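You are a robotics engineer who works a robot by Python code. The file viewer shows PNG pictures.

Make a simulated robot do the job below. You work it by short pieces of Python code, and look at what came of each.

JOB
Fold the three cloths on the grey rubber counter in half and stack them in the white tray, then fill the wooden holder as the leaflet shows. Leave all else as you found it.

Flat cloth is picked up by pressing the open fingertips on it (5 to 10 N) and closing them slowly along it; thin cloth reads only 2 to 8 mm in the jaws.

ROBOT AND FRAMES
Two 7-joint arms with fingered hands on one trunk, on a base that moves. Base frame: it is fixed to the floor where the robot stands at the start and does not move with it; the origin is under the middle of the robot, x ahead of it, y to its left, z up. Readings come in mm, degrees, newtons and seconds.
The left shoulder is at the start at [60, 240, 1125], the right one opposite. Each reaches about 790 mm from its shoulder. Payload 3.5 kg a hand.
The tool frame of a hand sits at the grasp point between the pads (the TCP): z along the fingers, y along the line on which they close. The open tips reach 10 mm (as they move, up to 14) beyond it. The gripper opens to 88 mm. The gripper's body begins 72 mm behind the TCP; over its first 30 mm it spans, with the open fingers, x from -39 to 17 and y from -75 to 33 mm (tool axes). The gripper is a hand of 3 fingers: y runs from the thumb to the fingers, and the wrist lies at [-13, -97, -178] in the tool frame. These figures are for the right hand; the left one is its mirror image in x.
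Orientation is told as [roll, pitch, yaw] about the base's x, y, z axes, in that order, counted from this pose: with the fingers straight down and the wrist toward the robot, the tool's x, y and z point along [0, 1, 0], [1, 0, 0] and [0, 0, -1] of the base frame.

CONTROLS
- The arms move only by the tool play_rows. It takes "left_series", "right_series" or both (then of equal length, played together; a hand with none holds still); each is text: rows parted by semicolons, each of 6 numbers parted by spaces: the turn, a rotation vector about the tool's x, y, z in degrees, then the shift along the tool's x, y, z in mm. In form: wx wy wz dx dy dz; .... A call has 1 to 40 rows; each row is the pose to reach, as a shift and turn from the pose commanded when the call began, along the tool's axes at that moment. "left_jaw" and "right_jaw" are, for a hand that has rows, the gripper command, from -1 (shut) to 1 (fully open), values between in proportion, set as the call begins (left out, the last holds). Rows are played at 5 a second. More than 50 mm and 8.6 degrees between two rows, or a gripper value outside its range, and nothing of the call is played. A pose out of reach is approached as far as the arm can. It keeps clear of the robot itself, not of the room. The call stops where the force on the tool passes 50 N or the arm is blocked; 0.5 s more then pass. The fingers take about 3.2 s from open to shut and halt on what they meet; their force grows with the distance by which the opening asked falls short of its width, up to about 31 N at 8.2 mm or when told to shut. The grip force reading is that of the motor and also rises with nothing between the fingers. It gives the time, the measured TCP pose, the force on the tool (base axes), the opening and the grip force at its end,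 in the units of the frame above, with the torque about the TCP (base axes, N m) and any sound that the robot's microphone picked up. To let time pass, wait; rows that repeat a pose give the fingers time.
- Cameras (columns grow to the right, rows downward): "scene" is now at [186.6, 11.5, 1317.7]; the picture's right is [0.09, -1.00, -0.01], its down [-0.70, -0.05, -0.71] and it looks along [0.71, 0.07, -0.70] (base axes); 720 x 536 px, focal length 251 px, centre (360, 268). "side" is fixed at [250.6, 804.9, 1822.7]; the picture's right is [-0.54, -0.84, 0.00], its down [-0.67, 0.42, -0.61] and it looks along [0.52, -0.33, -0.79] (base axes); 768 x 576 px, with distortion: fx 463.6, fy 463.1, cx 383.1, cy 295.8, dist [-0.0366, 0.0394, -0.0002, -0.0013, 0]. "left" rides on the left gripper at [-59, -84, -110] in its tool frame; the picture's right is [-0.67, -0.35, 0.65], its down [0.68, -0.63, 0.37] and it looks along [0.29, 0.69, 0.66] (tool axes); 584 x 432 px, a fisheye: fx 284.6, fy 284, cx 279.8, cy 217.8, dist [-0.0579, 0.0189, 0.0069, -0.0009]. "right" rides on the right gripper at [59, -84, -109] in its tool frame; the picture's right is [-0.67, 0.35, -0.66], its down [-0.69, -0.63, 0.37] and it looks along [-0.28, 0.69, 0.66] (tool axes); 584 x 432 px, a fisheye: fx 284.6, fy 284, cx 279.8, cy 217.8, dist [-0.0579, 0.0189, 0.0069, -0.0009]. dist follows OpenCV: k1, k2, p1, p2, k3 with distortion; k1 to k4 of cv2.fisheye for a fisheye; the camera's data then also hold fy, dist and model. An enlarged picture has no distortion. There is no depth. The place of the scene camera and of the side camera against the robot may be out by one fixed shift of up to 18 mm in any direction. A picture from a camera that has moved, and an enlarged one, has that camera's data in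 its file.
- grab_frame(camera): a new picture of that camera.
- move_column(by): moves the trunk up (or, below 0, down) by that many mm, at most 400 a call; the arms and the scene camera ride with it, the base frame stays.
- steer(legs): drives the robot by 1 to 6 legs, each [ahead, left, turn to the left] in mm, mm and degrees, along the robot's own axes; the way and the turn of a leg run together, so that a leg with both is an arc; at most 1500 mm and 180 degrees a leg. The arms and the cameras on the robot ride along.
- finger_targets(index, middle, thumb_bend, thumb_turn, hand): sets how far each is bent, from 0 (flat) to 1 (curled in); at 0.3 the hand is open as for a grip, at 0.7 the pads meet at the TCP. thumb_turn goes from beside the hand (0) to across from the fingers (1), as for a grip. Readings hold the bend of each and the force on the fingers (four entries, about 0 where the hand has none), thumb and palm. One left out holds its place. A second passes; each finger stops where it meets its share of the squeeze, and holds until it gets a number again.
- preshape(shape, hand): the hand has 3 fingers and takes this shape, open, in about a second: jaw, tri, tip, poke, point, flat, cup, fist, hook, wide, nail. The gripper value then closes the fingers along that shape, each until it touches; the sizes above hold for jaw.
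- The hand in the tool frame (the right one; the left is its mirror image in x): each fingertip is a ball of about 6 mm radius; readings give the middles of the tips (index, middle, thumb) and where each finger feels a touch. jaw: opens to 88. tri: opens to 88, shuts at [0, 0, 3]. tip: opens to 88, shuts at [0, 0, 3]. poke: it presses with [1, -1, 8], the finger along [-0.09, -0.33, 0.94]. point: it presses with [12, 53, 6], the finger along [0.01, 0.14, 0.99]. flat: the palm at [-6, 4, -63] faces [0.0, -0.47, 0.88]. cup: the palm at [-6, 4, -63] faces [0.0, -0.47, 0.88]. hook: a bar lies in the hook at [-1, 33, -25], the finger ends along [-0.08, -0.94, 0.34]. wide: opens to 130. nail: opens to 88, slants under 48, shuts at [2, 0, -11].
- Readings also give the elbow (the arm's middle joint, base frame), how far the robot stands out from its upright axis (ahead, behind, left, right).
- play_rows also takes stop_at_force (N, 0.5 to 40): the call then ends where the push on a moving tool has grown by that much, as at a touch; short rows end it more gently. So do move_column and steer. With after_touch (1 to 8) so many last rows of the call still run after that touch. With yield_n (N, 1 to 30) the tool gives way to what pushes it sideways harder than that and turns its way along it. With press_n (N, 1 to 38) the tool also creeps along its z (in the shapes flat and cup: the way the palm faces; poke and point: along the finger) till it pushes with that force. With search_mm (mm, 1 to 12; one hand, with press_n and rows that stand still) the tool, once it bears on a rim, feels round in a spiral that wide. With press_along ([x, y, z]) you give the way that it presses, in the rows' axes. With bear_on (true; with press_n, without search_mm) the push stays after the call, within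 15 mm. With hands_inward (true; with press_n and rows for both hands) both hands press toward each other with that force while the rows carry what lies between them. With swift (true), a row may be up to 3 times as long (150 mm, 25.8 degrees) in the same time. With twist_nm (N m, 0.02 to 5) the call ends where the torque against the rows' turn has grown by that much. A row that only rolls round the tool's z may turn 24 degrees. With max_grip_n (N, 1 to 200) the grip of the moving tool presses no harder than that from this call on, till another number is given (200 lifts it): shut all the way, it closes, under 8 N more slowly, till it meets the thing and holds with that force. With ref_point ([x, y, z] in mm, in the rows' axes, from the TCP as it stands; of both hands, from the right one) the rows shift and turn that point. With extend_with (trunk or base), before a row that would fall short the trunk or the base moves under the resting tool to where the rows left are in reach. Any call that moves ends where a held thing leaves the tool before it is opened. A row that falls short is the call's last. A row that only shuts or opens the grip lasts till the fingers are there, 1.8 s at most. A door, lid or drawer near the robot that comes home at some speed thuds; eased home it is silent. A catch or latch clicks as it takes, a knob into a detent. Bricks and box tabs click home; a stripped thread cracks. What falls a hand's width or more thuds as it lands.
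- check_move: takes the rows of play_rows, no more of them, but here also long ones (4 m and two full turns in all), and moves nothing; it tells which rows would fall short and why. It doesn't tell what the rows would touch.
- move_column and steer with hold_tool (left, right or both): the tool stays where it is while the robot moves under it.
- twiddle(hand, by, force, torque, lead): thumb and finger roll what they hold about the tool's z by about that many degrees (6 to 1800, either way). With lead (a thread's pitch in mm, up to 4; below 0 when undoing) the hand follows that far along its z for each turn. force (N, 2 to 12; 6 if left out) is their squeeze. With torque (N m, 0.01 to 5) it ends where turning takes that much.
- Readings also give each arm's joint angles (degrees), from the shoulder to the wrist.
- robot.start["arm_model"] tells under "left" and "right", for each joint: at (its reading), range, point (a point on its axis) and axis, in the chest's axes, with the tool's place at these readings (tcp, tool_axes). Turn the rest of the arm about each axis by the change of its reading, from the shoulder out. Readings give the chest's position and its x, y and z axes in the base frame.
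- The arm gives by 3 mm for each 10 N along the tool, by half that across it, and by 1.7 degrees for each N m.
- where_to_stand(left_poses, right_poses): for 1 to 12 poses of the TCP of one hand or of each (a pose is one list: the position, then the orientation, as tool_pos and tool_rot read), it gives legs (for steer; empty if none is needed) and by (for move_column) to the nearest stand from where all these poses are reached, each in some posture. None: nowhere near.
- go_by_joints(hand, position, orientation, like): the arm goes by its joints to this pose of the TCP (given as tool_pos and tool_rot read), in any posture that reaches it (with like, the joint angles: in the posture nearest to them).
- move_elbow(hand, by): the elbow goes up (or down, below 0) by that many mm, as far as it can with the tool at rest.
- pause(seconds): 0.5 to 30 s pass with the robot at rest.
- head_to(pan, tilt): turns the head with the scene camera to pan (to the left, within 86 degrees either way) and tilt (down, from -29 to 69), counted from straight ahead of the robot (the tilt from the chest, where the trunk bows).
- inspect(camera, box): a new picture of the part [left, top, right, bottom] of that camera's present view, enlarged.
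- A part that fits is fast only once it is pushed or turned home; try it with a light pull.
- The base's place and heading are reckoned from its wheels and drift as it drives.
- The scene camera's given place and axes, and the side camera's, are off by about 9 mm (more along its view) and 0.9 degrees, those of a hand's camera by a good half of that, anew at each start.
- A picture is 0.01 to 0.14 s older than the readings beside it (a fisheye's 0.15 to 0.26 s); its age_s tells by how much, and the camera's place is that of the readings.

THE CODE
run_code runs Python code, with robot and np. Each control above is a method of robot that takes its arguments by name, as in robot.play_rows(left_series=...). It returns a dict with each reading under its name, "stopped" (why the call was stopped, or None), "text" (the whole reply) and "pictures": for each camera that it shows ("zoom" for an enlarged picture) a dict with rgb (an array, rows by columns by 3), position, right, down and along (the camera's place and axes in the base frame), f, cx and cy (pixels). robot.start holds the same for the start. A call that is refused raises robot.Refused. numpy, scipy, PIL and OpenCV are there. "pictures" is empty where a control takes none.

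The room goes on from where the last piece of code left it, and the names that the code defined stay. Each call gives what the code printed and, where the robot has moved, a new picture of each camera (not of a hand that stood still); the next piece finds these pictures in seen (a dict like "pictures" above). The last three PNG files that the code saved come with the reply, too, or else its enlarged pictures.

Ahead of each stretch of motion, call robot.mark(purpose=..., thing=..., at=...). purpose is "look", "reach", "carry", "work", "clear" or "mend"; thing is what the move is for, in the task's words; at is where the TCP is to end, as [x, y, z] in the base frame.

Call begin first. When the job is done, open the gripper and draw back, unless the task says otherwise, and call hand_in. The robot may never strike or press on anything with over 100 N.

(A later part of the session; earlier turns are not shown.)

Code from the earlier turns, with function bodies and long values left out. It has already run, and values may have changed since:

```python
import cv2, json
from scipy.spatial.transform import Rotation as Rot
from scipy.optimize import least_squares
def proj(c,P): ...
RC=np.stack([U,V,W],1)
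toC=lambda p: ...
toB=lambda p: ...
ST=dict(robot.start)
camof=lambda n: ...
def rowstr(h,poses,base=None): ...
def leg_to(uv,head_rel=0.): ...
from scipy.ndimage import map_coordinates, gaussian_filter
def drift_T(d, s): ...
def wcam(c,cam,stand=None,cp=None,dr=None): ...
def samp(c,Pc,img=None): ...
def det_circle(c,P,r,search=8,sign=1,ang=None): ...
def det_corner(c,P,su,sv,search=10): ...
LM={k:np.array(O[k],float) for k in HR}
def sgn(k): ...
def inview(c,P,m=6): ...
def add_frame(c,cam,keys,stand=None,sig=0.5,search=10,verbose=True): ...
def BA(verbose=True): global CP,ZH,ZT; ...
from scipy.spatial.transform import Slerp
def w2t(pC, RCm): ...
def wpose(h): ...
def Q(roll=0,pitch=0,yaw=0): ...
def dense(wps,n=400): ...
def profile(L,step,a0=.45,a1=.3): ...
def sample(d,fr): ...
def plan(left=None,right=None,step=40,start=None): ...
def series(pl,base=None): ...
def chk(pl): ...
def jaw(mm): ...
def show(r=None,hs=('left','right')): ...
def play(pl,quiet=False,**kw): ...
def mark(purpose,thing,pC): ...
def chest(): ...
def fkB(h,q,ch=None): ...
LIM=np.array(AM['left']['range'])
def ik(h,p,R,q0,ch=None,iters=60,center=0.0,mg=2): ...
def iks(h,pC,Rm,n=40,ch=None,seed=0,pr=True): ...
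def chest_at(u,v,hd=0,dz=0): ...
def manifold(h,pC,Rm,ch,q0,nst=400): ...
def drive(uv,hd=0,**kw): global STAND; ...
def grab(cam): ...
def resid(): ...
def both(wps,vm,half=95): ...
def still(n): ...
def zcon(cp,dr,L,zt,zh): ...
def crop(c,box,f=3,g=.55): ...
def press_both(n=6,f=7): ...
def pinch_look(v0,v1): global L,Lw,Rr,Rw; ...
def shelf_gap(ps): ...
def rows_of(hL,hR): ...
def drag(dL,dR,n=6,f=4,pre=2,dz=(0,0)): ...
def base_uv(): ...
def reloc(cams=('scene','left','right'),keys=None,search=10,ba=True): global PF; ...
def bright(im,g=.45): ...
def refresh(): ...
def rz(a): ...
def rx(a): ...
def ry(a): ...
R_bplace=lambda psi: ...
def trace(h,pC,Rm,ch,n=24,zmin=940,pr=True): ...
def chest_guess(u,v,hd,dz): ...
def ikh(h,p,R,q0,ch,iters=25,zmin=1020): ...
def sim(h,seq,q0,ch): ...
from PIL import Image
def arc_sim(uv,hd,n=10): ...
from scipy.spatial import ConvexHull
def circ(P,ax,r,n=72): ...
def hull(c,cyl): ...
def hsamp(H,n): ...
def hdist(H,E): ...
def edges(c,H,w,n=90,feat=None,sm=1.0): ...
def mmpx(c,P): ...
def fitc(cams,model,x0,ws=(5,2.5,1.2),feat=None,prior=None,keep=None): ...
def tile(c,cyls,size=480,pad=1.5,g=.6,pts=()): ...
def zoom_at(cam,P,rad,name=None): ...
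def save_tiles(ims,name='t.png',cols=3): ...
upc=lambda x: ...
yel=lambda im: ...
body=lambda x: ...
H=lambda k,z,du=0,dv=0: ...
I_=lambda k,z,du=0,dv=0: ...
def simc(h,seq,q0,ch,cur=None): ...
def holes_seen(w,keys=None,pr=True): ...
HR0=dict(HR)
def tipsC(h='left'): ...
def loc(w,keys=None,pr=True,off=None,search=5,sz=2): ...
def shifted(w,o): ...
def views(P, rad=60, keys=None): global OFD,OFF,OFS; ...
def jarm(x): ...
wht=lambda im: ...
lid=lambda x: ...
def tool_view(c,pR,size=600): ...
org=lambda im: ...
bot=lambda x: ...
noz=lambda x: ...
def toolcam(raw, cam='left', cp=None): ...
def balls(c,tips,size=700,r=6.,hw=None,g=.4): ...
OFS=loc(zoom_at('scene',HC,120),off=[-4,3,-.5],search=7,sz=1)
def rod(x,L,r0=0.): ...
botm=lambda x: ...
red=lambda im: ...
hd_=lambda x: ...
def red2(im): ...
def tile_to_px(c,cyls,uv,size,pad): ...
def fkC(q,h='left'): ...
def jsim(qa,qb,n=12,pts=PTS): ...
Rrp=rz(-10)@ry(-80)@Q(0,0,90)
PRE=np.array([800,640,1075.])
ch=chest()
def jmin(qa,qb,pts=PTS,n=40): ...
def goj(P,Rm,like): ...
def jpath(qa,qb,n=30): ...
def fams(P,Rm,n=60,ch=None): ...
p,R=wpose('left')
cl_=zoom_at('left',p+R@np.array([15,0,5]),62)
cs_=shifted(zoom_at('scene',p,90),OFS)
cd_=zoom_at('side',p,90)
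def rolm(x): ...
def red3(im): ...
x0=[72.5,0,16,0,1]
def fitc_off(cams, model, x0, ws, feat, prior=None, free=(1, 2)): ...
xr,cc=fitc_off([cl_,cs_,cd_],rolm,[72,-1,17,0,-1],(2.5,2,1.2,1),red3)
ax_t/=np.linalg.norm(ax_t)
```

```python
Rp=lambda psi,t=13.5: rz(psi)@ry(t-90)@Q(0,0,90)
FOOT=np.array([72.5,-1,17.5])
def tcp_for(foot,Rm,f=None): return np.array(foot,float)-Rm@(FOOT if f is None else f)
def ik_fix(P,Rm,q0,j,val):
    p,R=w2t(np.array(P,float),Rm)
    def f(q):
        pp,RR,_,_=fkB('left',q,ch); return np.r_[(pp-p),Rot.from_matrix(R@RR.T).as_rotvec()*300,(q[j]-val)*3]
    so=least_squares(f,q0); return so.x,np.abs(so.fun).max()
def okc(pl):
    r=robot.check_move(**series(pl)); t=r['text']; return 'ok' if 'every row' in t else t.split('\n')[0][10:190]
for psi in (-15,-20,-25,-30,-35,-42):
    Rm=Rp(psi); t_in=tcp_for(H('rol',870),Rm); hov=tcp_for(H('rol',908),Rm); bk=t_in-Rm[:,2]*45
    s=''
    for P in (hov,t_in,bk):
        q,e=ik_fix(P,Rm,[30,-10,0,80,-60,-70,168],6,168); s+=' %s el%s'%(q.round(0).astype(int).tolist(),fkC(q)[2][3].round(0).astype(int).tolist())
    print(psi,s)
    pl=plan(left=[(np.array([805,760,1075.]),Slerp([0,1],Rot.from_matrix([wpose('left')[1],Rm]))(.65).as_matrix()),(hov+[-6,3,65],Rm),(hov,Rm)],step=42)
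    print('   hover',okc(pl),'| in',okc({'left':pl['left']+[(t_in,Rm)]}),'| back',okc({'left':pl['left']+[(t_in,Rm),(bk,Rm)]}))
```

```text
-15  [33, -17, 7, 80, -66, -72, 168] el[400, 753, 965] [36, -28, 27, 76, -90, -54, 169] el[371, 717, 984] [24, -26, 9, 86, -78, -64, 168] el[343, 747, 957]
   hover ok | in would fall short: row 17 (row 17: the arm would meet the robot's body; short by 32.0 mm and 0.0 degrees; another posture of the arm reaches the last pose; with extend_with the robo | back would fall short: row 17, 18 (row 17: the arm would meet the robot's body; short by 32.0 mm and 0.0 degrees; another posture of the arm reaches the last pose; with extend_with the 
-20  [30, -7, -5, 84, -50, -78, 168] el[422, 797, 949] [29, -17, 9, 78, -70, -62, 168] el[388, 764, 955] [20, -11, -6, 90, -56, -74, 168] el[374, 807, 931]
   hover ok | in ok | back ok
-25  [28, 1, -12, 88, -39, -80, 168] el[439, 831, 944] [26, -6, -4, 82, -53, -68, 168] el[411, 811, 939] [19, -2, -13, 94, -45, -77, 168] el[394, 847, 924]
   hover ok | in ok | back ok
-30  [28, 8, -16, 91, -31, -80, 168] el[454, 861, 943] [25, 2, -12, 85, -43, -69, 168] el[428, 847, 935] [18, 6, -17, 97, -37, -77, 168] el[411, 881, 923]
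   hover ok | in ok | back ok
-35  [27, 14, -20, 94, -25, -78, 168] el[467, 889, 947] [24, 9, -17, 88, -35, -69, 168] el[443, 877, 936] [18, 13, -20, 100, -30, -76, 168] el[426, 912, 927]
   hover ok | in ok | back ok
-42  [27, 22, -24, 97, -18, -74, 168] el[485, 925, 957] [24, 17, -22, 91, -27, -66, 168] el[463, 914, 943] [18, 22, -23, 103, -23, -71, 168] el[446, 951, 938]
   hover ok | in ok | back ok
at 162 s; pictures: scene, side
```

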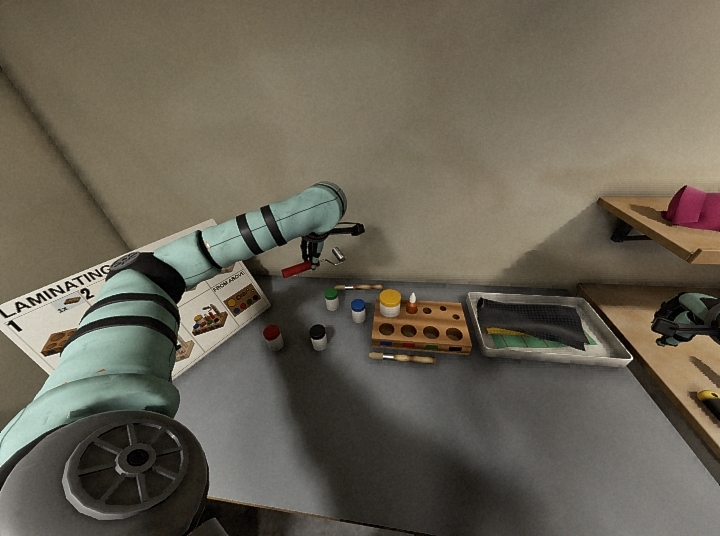

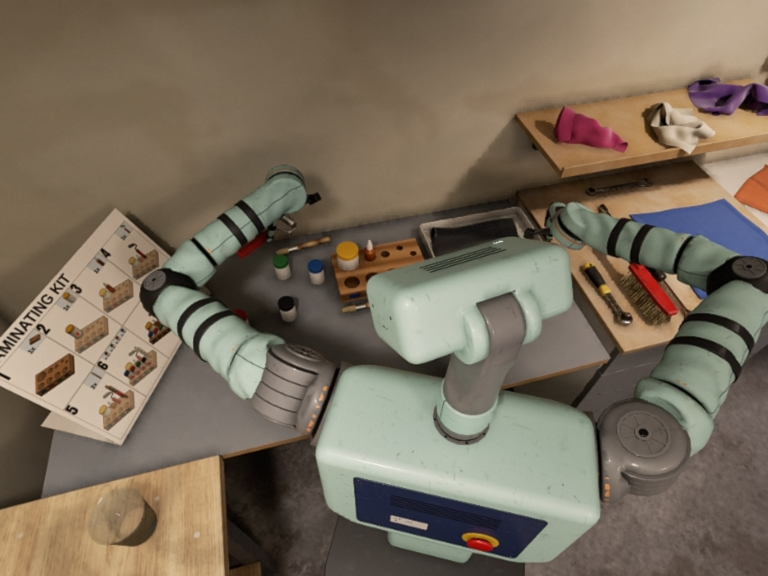

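```python
q=np.array(ST['left_joint angles']); p_,R_,J=fkC(q); el=J[3]; print(el, J.round(0))
ce=shifted(zoom_at('scene',el,150),OFS); cf=zoom_at('side',el,150)
def ball(c,P,r):
    C=toC(c['position']); a=(P-C)/np.linalg.norm(P-C); return (P,P+a*.01,r)
save_tiles([tile(c,[ball(c,el,50),ball(c,el,65)],pad=2,size=700) for c in (ce,cf)],'v8.png')
b,hd=base_uv(); ch_now=chest()
for dz in (80,130,160):
    c80=chest_guess(b[0],b[1],hd,80); cz=chest_guess(b[0],b[1],hd,dz); ch=(ch_now[0]+cz[0]-c80[0],cz[1]@c80[1].T@ch_now[1]); print('dz',dz)
    for psi in (-15,-20,-25):
        Rm=Rp(psi); t_in=tcp_for(H('rol',870),Rm); hov=tcp_for(H('rol',908),Rm); bk=t_in-Rm[:,2]*35+[0,0,15]; s=''
        for P in (hov,t_in,bk):
            q,e=ik_fix(P,Rm,[30,-10,0,80,-60,-70,168],6,168); s+=' %s el%s %.0f'%(q.round(0).astype(int).tolist(),fkC(q)[2][3].round(0).astype(int).tolist(),e)
        print(psi,s)
ch=ch_now
```

```text
[ 562.93 1092.67 1191.33] [[ 281.  856. 1209.]
 [ 324.  908. 1213.]
 [ 390.  969. 1205.]
 [ 563. 1093. 1191.]
 [ 632. 1028. 1207.]
 [ 725.  861. 1244.]
 [ 749.  886. 1201.]]
dz 80
-15  [33, -17, 7, 80, -66, -72, 168] el[400, 753, 964] 0 [36, -28, 27, 76, -90, -54, 169] el[371, 717, 984] 4 [26, -20, 4, 86, -69, -71, 168] el[366, 761, 952] 0
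-20  [30, -7, -5, 84, -50, -78, 168] el[422, 797, 949] 0 [29, -17, 9, 78, -70, -62, 168] el[388, 764, 955] 0 [23, -9, -7, 90, -52, -78, 168] el[391, 809, 934] 0
-25  [28, 1, -12, 88, -39, -80, 168] el[439, 831, 944] 0 [26, -6, -4, 82, -53, -68, 168] el[411, 811, 939] 0 [22, 0, -14, 94, -41, -80, 168] el[409, 847, 928] 0
dz 130
-15  [34, -28, 27, 73, -90, -54, 170] el[372, 722, 1034] 7 [32, -26, 27, 70, -90, -53, 173] el[373, 732, 1027] 15 [26, -30, 22, 79, -90, -54, 171] el[339, 731, 1022] 8
-20  [32, -27, 26, 74, -90, -48, 168] el[368, 730, 1027] 1 [30, -25, 25, 71, -90, -47, 171] el[370, 740, 1020] 9 [23, -29, 20, 81, -90, -48, 168] el[336, 741, 1015] 2
-25  [25, -11, 1, 77, -62, -61, 168] el[397, 797, 996] 0 [28, -24, 24, 72, -90, -42, 169] el[368, 749, 1014] 4 [18, -12, -1, 84, -64, -61, 168] el[365, 810, 982] 0
dz 160
-15  [32, -26, 27, 70, -90, -53, 172] el[373, 732, 1061] 14 [31, -24, 27, 66, -90, -52, 175] el[375, 741, 1054] 22 [24, -28, 22, 75, -90, -53, 173] el[341, 740, 1049] 15
-20  [30, -25, 25, 71, -90, -47, 170] el[370, 740, 1054] 8 [29, -23, 25, 67, -90, -46, 173] el[372, 749, 1048] 17 [22, -27, 20, 77, -90, -47, 171] el[338, 749, 1042] 9
-25  [28, -24, 24, 72, -90, -42, 169] el[368, 749, 1047] 3 [27, -22, 23, 68, -90, -41, 171] el[371, 758, 1041] 12 [20, -25, 19, 78, -90, -41, 169] el[336, 760, 1035] 3
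at 162 s; pictures: v8.png
```

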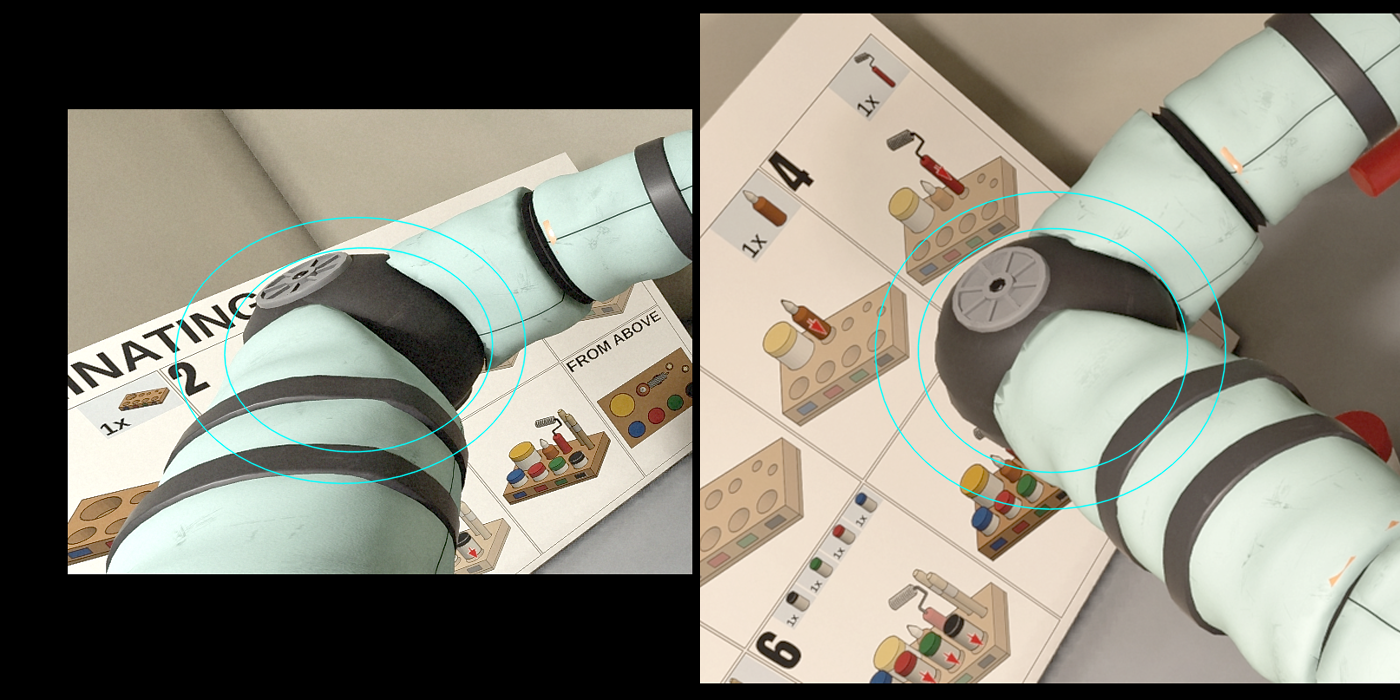

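```python
Rm=Rp(-22); hov=tcp_for(H('rol',909),Rm); p,R=wpose('left')
sl=Slerp([0,1],Rot.from_matrix([R,Rm]))
pl=plan(left=[(np.array([812,775,1080.]),sl(.6).as_matrix()),(hov+[-5,14,82],sl(.97).as_matrix()),(hov+[0,0,40],Rm),(hov,Rm)],step=40)
pl['left']+=[pl['left'][-1]]
worst=1e9
for P,Rr in pl['left']:
    F=P+Rr@FOOT; 
    dj=np.hypot(max(np.hypot(*(F[:2]-LM['hole_y'][:2]))-28.5-10.5,0),max(F[2]-10-949,0)); db=np.hypot(max(np.hypot(*(F[:2]-LM['hole_bot'][:2]))-14.6-10.5,0),max(F[2]-10-962,0)); worst=min(worst,dj,db)
    print(P.round(0),'foot',F.round(0),'wrist',(P+Rr@[13,-97,-178]).round(0),round(dj),round(db))
s=okc(pl); print(s)
if s=='ok' and worst>12: play(pl)
```

```text
[ 801.  921. 1067.] foot [ 758.  982. 1058.] wrist [ 722.  858. 1243.] 234 298
[ 802.  907. 1070.] foot [ 758.  966. 1054.] wrist [ 711.  852. 1244.] 218 282
[ 803.  889. 1074.] foot [ 759.  945. 1050.] wrist [ 700.  843. 1242.] 198 261
[ 805.  871. 1076.] foot [ 761.  923. 1044.] wrist [ 688.  833. 1238.] 176 238
[ 806.  852. 1078.] foot [ 764.  900. 1039.] wrist [ 677.  821. 1232.] 154 215
[ 808.  832. 1079.] foot [ 768.  875. 1033.] wrist [ 667.  807. 1223.] 130 189
[ 809.  811. 1080.] foot [ 772.  850. 1027.] wrist [ 657.  791. 1212.] 107 163
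[ 811.  790. 1080.] foot [ 777.  823. 1022.] wrist [ 648.  773. 1200.] 84 136
[ 813.  768. 1080.] foot [ 783.  796. 1017.] wrist [ 640.  753. 1187.] 65 109
[ 814.  742. 1079.] foot [ 790.  764. 1012.] wrist [ 634.  728. 1172.] 53 79
[ 816.  714. 1077.] foot [ 797.  731. 1007.] wrist [ 629.  700. 1155.] 48 49
[ 818.  687. 1074.] foot [ 804.  698. 1002.] wrist [ 625.  671. 1136.] 43 30
[ 820.  664. 1070.] foot [813. 669. 995.] wrist [ 623.  645. 1115.] 49 23
[ 824.  645. 1056.] foot [822. 646. 981.] wrist [ 625.  623. 1089.] 59 13
[ 827.  638. 1019.] foot [827. 637. 945.] wrist [ 627.  614. 1048.] 63 17
[827. 638. 995.] foot [827. 637. 920.] wrist [ 627.  614. 1024.] 63 17
[827. 638. 984.] foot [827. 637. 909.] wrist [ 627.  614. 1012.] 63 17
[827. 638. 984.] foot [827. 637. 909.] wrist [ 627.  614. 1012.] 63 17
ok
stopped: None ["left joints allow a turn about the tool's z of: [240.0, -20.0]"]
left C [827.1 638.1 984.7] rpy [-76.6   0.1  68.3] F [ 2.9 -1.3 -1.5] w 14.6 g 21.8 elb [456. 822. 948.] q [30.0, 1.2, -13.3, 86.6, -38.0, -85.8, 172.3]
    tips [[-3.1, 13.8, 2.9], [9.5, 14.1, 3.3], [0.9, -14.3, 1.9]] ff [13.4, 8.5, 0.1, 0.1, 21.5, 0.0]
base [182.7 715.9] -27.9 chest [ 179.  714. 1211.] t 166.5
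at 166 s; pictures: scene, left, side
```

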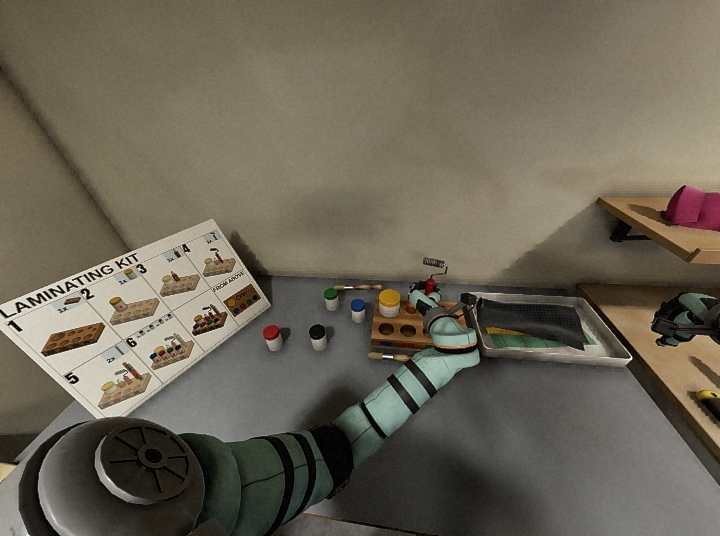

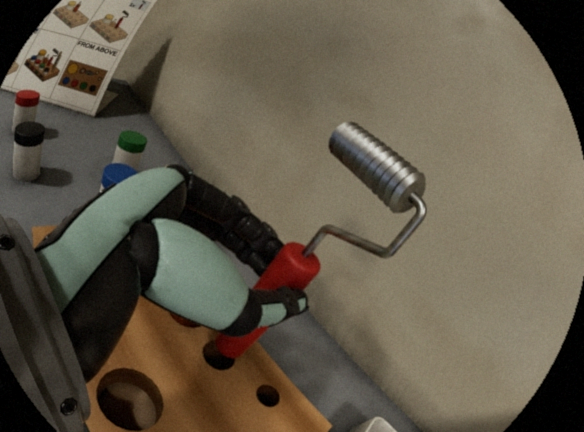

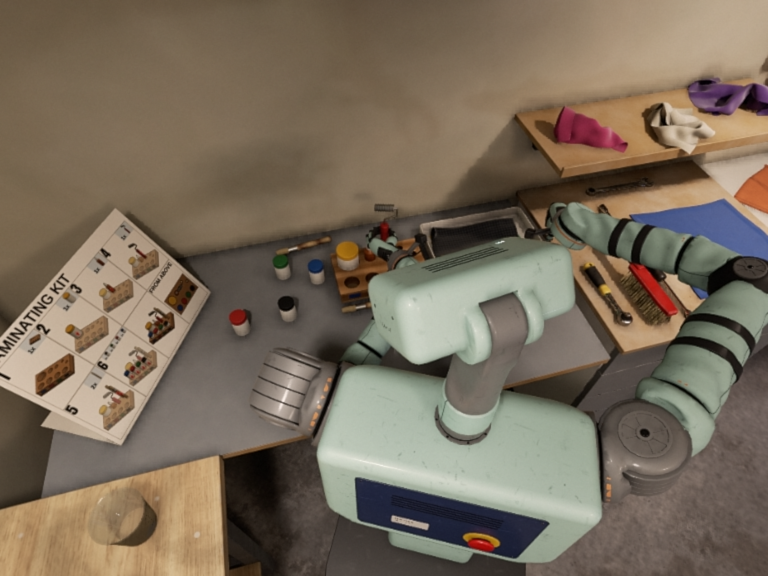

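```python
p,R=wpose('left'); F=p+R@FOOT
o=loc(wcam(grab('left'),'left'),['hole_b1','hole_b2','hole_green','hole_black']); 
cz=zoom_at('left',F+[0,0,30],70); o2=loc(cz,['hole_b1','hole_b2','hole_green','hole_black'])
cz2=zoom_at('left',F,40); cs_=shifted(zoom_at('scene',p,90),OFS); cd_=zoom_at('side',p,90)
cr=wcam(grab('right'),'right'); print('right sees',proj(cr,toB(F)))
rm=lambda x: rod(x,88.4)
x0=[F[0],F[1],F[2],0,0,10.4]
hole=lambda k,o=np.zeros(3):[(H(k,899.8)+o,H(k,899.81)+o,HR0['hole_'+k])]
save_tiles([tile(c,rm(x0)+hole('rol'),pad=1.3,size=600,g=.5) for c in (cz,cs_,cd_)]+[tile(cz2,hole('rol')+hole('b1'),pad=1.5,size=600)],'v9.png')
```

```text
loc ['b1', 'green'] [-2.4  0.5 -3.4] rms 1.47
loc ['b1', 'b2', 'green'] [-3.8 -0.1 -1.4] rms 2.44
right sees [-71.2   67.36]
at 166 s; pictures: v9.png
```

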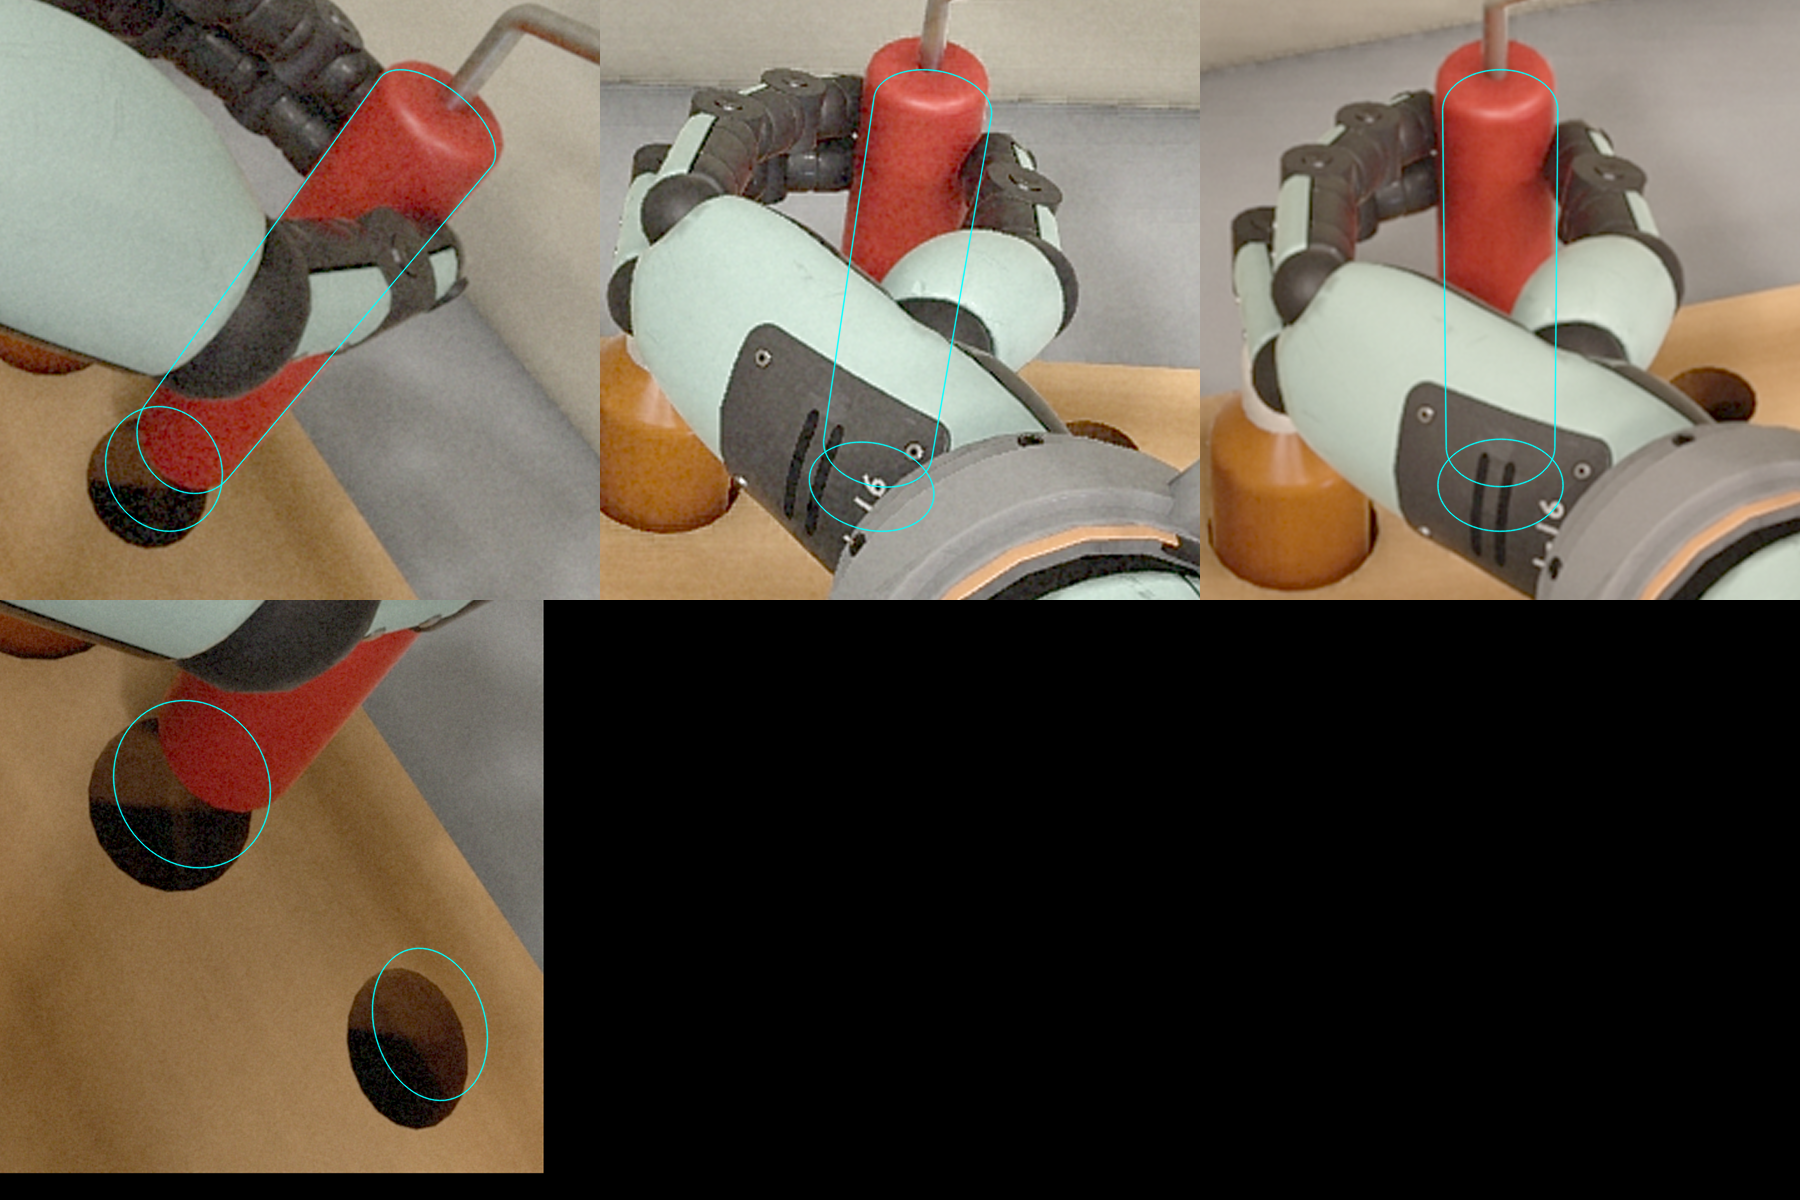

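```python
refresh(); p,R=wpose('left'); F=p+R@FOOT
cz=zoom_at('left',F+[0,0,30],70); cw=zoom_at('left',H('rol',900,-30,-30),85); cs_=zoom_at('scene',p,120); cd_=zoom_at('side',p,120)
drk=lambda im: -np.log(gaussian_filter(im.sum(-1),1.)+15)
def hfit(c,keys,o0,sz=3.):
    mod=lambda x:[(LM['hole_'+k]+x,LM['hole_'+k]+x+[0,0,.01],HR0['hole_'+k]) for k in keys]
    return fitc([c],mod,o0,ws=(3,1.5,1.),feat=drk,prior=lambda x:[(x[2]-o0[2])/sz])
oL=hfit(cw,['rol','b1','b2','green','black'],[-2.8,.3,-2.])
oL2=hfit(wcam(grab('left'),'left'),['rol','b1','green'],[-2.8,.3,-2.])
Image.fromarray(np.hstack([tile(cw,sum([hole(k,oL) for k in ['rol','b1','b2','green','black']],[]),pad=1.1,size=800),tile(shifted(cs_,OFS),sum([hole(k) for k in ['y','blue','red','b1','bot']],[]),pad=1.1,size=800)])).save('v10.png')
```

```text
fit [-3.2 -0.7 -2.6] res [0.06, 0.16, 0.14, 0.53, 0.77]
fit [-2.6  0.1 -3.3] res [0.1, 0.39, 0.23]
at 167 s; pictures: scene, side, v10.png
```

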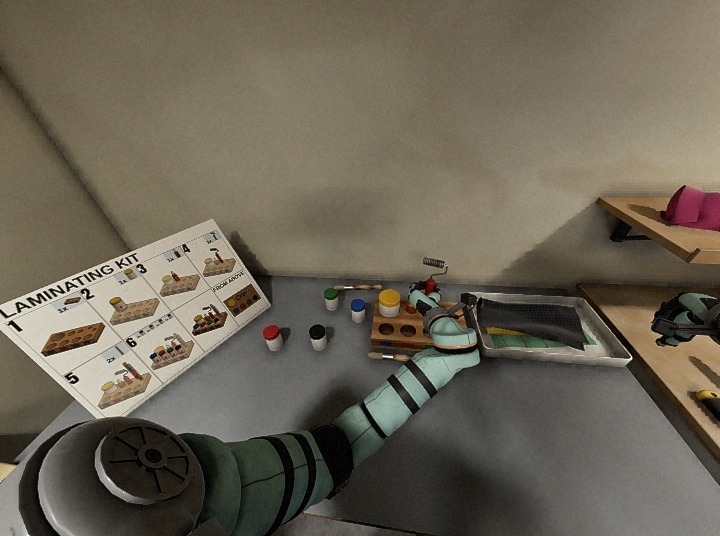

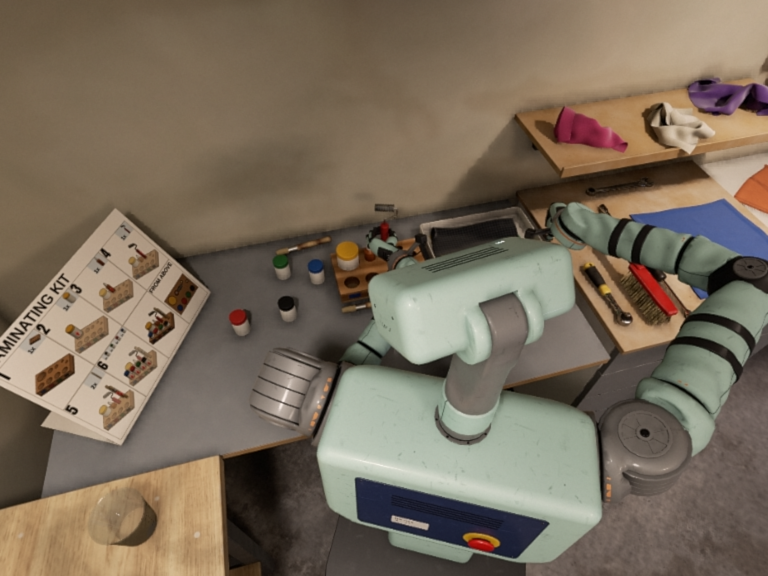

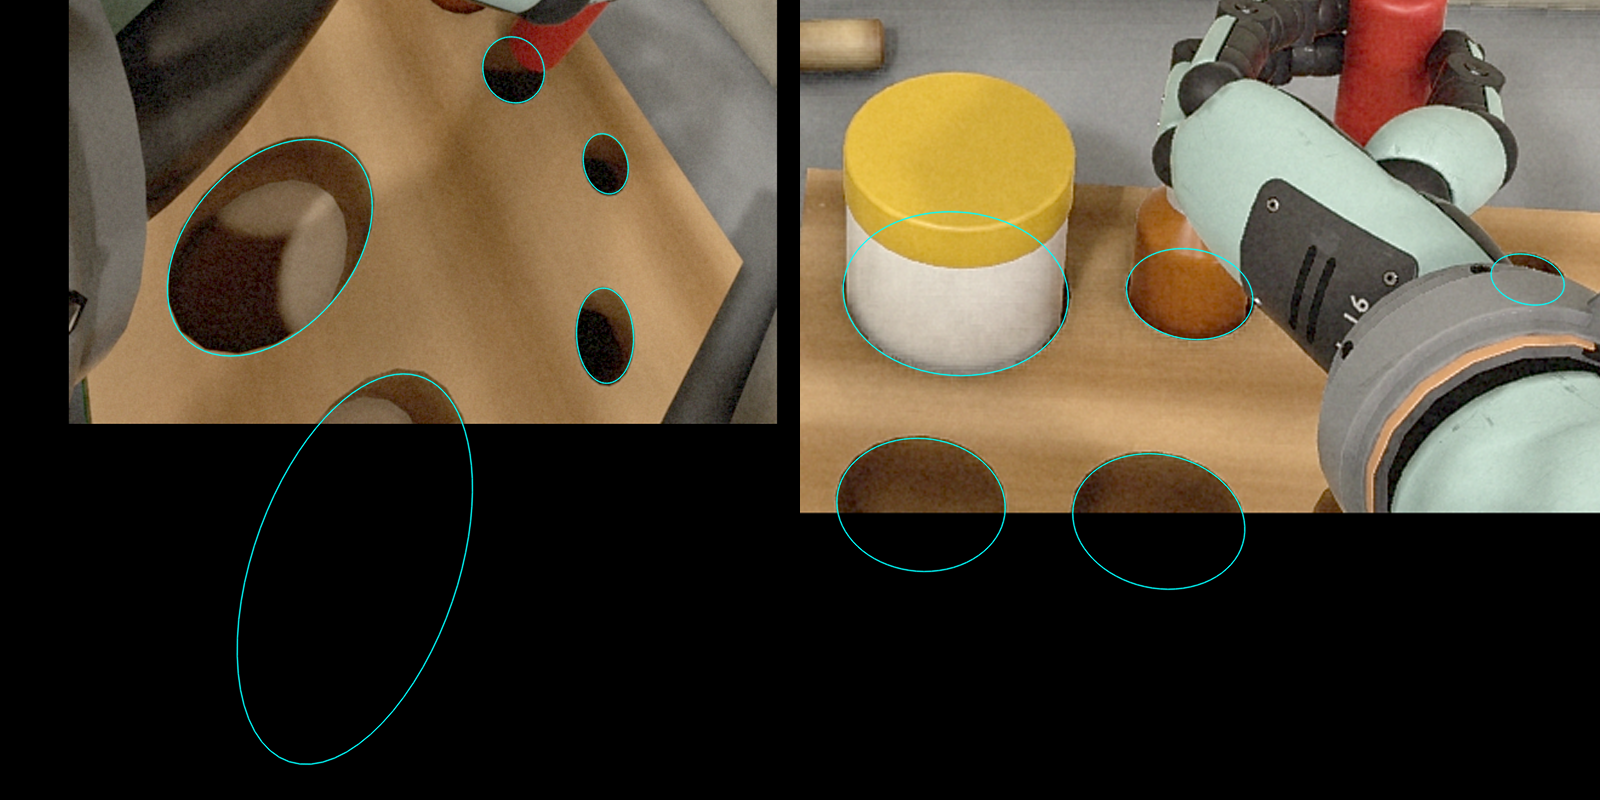

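```python
def moved(w,x,piv):
    # camera after a small rigid correction (shift x[:3], turn x[3:] in degrees about piv), C frame
    Rr=RC@Rot.from_rotvec(np.radians(x[3:6])).as_matrix()@RC.T; d=dict(w); pv=toB(np.array(piv,float))
    d['position']=pv+Rr@(w['position']-pv)+RC@np.array(x[:3])
    for k in ('right','down','along'): d[k]=Rr@w[k]
    return d
def pnp_holes(cams,keys,piv,x0=None,ws=(3,1.5,1.),srot=.6,spos=4.):
    x=np.zeros(6) if x0 is None else np.array(x0,float)
    for w in ws:
        Es=[]
        for c,ks in zip(cams,keys):
            cm=moved(c,x,piv)
            for k in ks:
                cy=hole(k)[0]; m=mmpx(cm,cy[0]); E=edges(cm,hull(cm,cy),max(w/m,2.),feat=drk,n=50)
                if len(E)>8: Es.append((c,cy,E,m))
        f=lambda x: np.concatenate([hdist(hull(moved(c,x,piv),cy),E)*m for c,cy,E,m in Es]+[x[:3]/spos*.5,x[3:]/srot*.5])
        x=least_squares(f,x,loss='cauchy',f_scale=.3).x
    print('pnp',x.round(2),[round(float(np.median(abs(hdist(hull(moved(c,x,piv),cy),E)))*m),2) for c,cy,E,m in Es]); return x
cfull=wcam(grab('left'),'left'); cg=zoom_at('left',H('green',900),45)
xL=pnp_holes([cw,cfull,cg],[['rol','b1','b2','green'],['green','b1'],['green']],p,[3,.3,2.7,0,0,0])
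V={'left':moved(cz,xL,p),'scene':shifted(cs_,OFS),'side':cd_}
for sel in (['left'],['left','scene','side']):
    x=fitc([V[k] for k in sel],rm,[F[0]+3,F[1],F[2]+2.5,0,0,10.4],ws=(2.5,1.5,1.),feat=red3,prior=lambda x:[(x[5]-10.5)*20])
    print(sel,'foot-hole',x[:2]-LM['hole_rol'][:2],'z',x[2],'tilt',np.degrees(x[3:5]/88))
save_tiles([tile(c,rm(x)+hole('rol'),pad=1.3,size=600,g=.5) for c in V.values()],'v9.png')
```

```text
pnp [ 1.51  0.35  2.78  0.23 -1.03  0.23] [0.08, 0.08, 0.14, 0.15, 0.33, 0.43, 0.11]
fit [826.7 635.8 917.9  -4.7  -0.6  10.5] res [0.19]
['left'] foot-hole [ 0.2  -1.19] z 917.9112177660197 tilt [-3.03 -0.36]
fit [827.1 636.6 914.5   2.3   1.2  11.2] res [0.22, 0.27, 0.4]
['left', 'scene', 'side'] foot-hole [ 0.6  -0.41] z 914.545036739824 tilt [1.51 0.78]
at 167 s; pictures: v9.png
```

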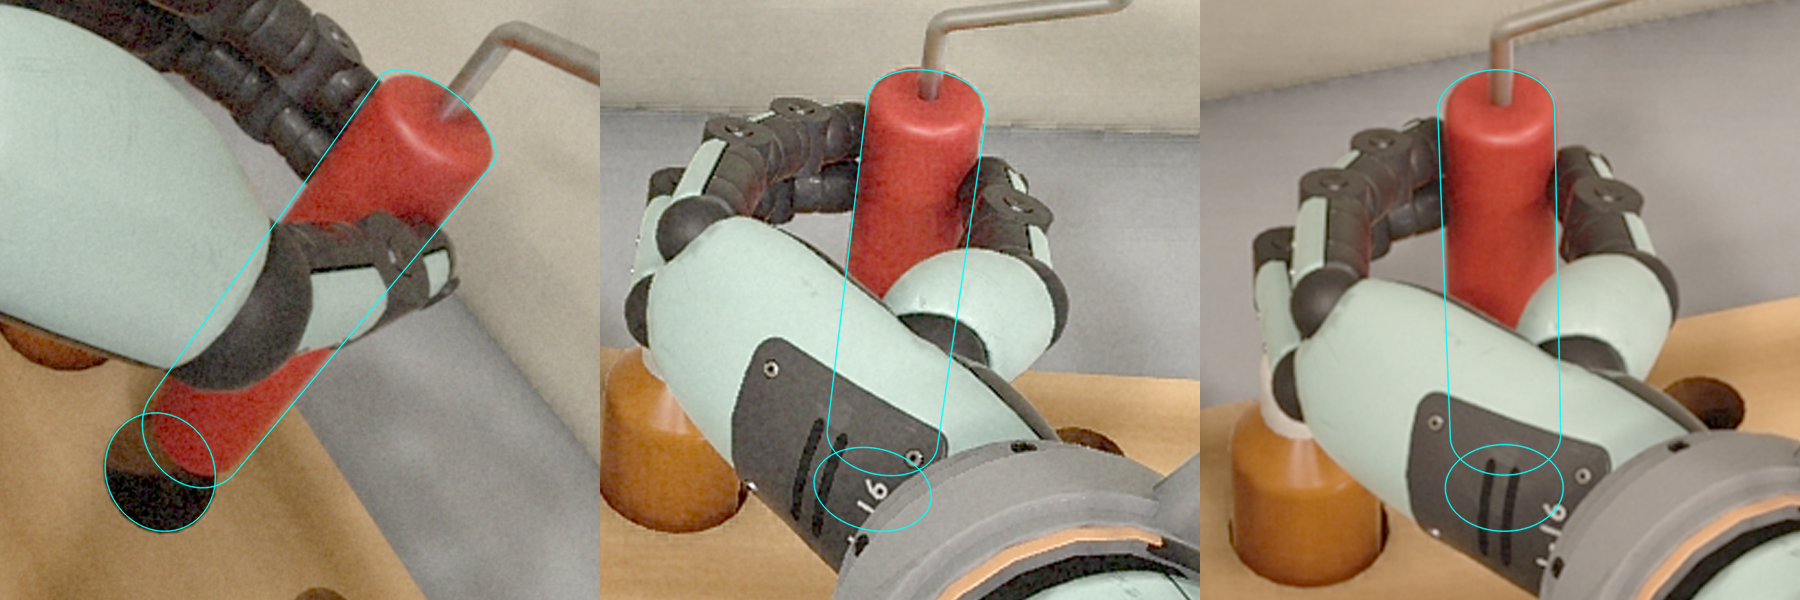

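```python
def hull(c,cyl):
    A,B,r=cyl[:3]; A=np.array(A,float); B=np.array(B,float); ax=B-A; L=np.linalg.norm(ax)
    if len(cyl)>4:
        k=cyl[4]; e=ax/L; pts=[circ(A,ax,r-k),circ(A+e*k*.3,ax,r-k*.3),circ(A+e*k,ax,r),circ(B-e*k,ax,cyl[3]),circ(B-e*k*.3,ax,cyl[3]-k*.3),circ(B,ax,cyl[3]-k)]
    else: pts=[circ(A,ax,r),circ(B,ax,cyl[3] if len(cyl)>3 else r)]
    q=proj(c,toB(np.vstack(pts))); return q[ConvexHull(q).vertices]
def rm2(x):
    A=np.array(x[:3]); ax=np.array([x[3],x[4],90.]); ax/=np.linalg.norm(ax); return [(A,A+ax*x[6],x[5],x[5],2.)]
def red4(im):
    g=np.stack([gaussian_filter(im[...,k],1.) for k in range(3)],-1); return np.clip((g[...,0]-g[...,1])/(g.sum(-1)+12),0,.42)
V['left2']=moved(zoom_at('left',F,35),xL,p)
for L in (88,90):
    x=fitc(list(V.values()),rm2,[828,636.5,914.5,2,1,11,L],ws=(2,1.2,1.),feat=red4,prior=lambda x:[(x[5]-11)*60,(x[6]-L)*60])
    print('foot-hole',x[:2]-LM['hole_rol'][:2],'z',x[2],'tilt',np.degrees(x[3:5]/90))
save_tiles([tile(c,rm2(x)+hole('rol'),pad=1.3,size=600,g=.5) for c in V.values()][:3],'v9.png')
```

```text
fit [827.4 637.  915.6   2.3   0.9  11.   88. ] res [0.18, 0.36, 0.59, 0.11]
foot-hole [ 0.87 -0.08] z 915.632087116837 tilt [1.5 0.6]
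fit [828.8 637.3 913.8   0.2   0.4  11.   90. ] res [0.19, 0.44, 0.53, 0.11]
foot-hole [2.29 0.29] z 913.760943851053 tilt [0.16 0.23]
at 167 s; pictures: v9.png
```

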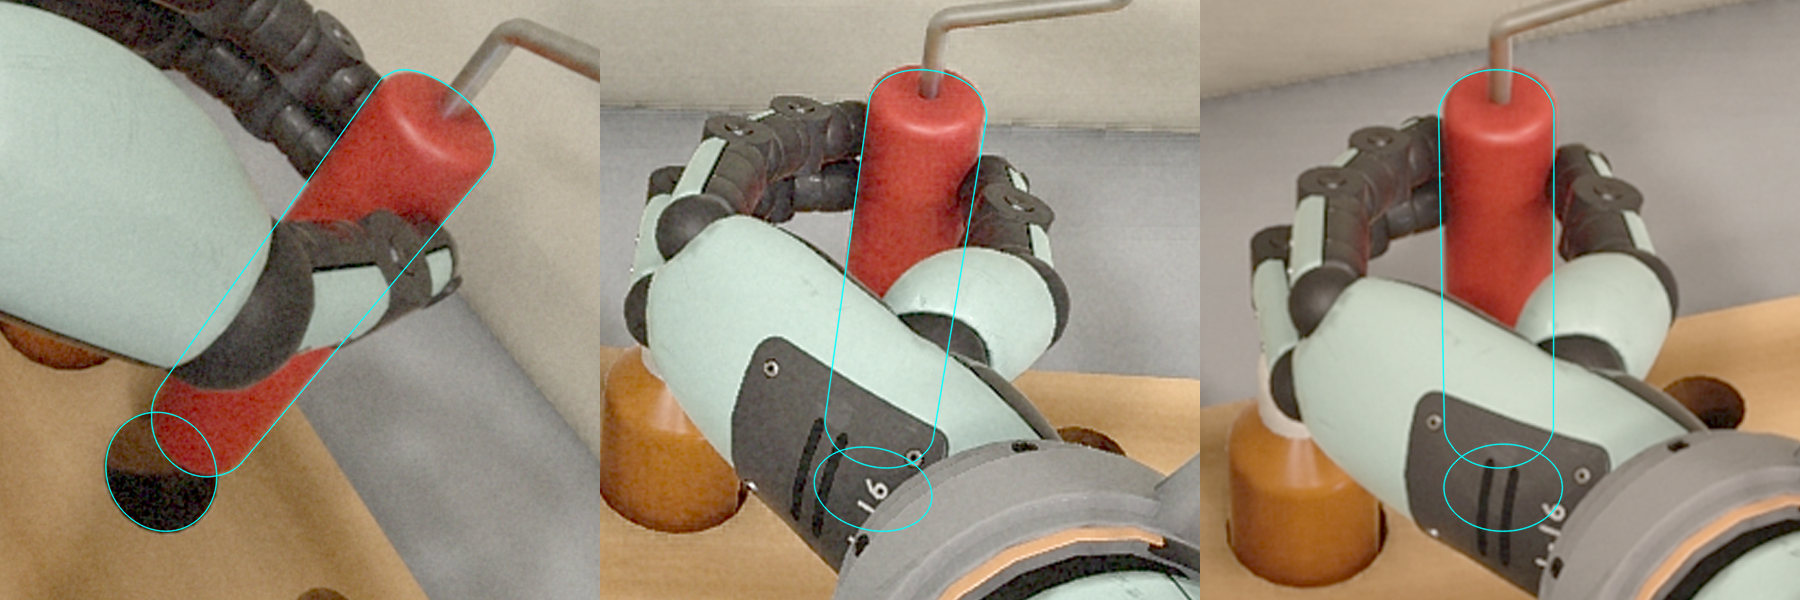

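```python
p,R=wpose('left'); t=p+[-2.2,-.3,0]
ps=[(t+[0,0,-z],R) for z in (3.5,8,12,16,20.5,25,29.5,34,37.5,40)]
print(okc({'left':ps}))
r=play({'left':ps},stop_at_force=5)
```

```text
ok
stopped: None ["left joints allow a turn about the tool's z of: [360.0, 0.0]"]
left C [824.5 637.4 944.3] rpy [-76.5   0.1  68.3] F [ 1.7 -2.  -0.9] w 14.6 g 21.4 elb [424. 803. 942.] q [27.1, -6.0, -6.1, 80.6, -52.5, -73.9, 172.5]
    tips [[-3.1, 13.8, 2.9], [8.9, 13.8, 3.4], [0.9, -14.3, 1.9]] ff [13.4, 8.5, 0.1, 0.0, 21.5, 0.2]
base [182.7 715.9] -27.9 chest [ 179.  714. 1211.] t 169.5
at 169 s; pictures: scene, left, side
```

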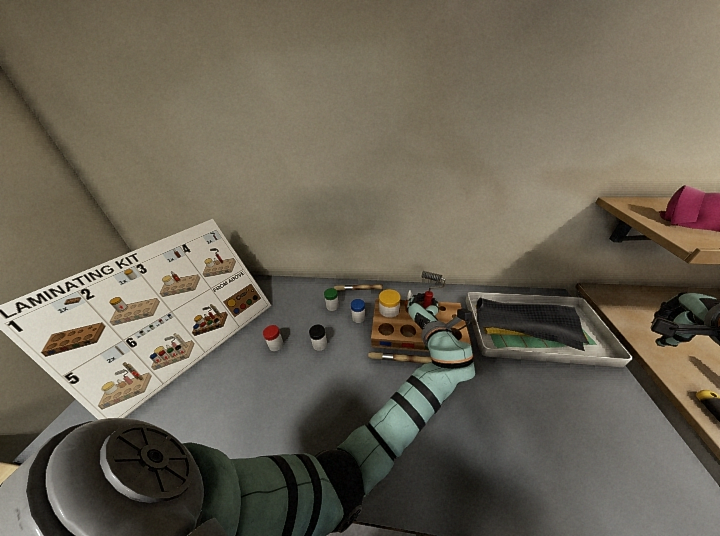

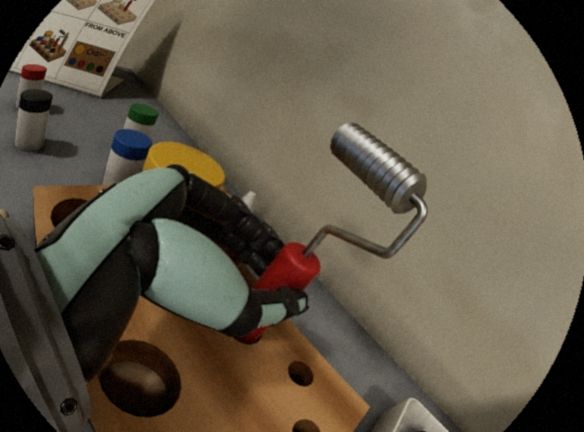

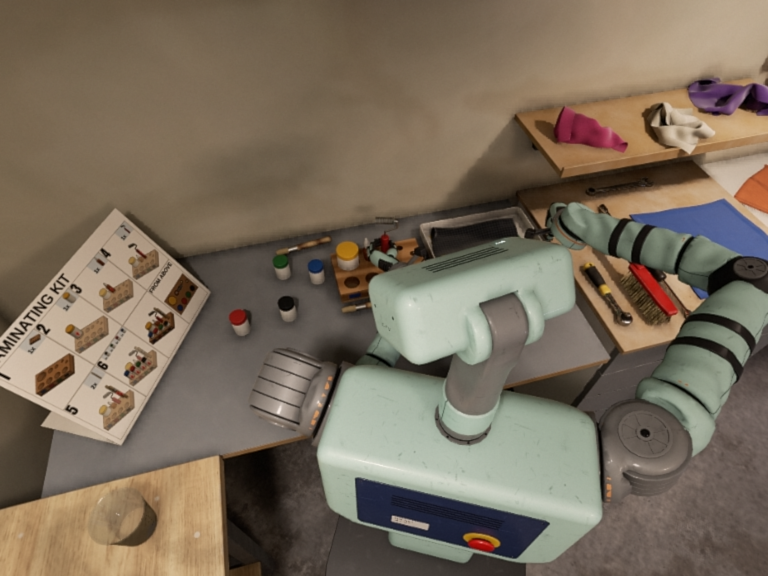

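```python
def planemap(c,P0,e1,e2,a0,a1,b0,b1,s=6,grid=10,g=.6):
    aa=np.arange(a0,a1,1/s); bb=np.arange(b1,b0,-1/s); BB,AA=np.meshgrid(bb,aa,indexing='ij')
    P=P0+AA[...,None]*e1+BB[...,None]*e2; q=proj(c,toB(P.reshape(-1,3))).astype(np.float32).reshape(*AA.shape,2)
    im=cv2.remap(np.ascontiguousarray(bright(c['rgb'],g)),q[...,0],q[...,1],cv2.INTER_CUBIC); o=im.copy()
    for a in range(int(np.ceil(a0/grid))*grid,int(a1),grid): x=int((a-a0)*s); cv2.line(o,(x,0),(x,o.shape[0]),(0,255,255),1); cv2.putText(im,str(a),(x+1,10),0,.4,(0,0,255),1); cv2.putText(o,str(a),(x+1,10),0,.4,(0,0,255),1)
    for b_ in range(int(np.ceil(b0/grid))*grid,int(b1),grid): y=int((b1-b_)*s); cv2.line(o,(0,y),(o.shape[1],y),(0,255,255),1); cv2.putText(im,str(b_),(0,y-1),0,.4,(0,0,255),1); cv2.putText(o,str(b_),(0,y-1),0,.4,(0,0,255),1)
    return cv2.addWeighted(im,.7,o,.3,0)
p,R=wpose('left'); pt=p+[1.5,.35,2.8]
cd_=zoom_at('side',p-R[:,2]*40,90); cs_=shifted(zoom_at('scene',p-R[:,2]*40,90),OFS)
Image.fromarray(np.hstack([planemap(c,pt+R[:,0]*-4,-R[:,1],R[:,2],-60,80,-110,30) for c in (cd_,cs_)])).save('v11.png')
```

```text
at 169 s; pictures: v11.png
```

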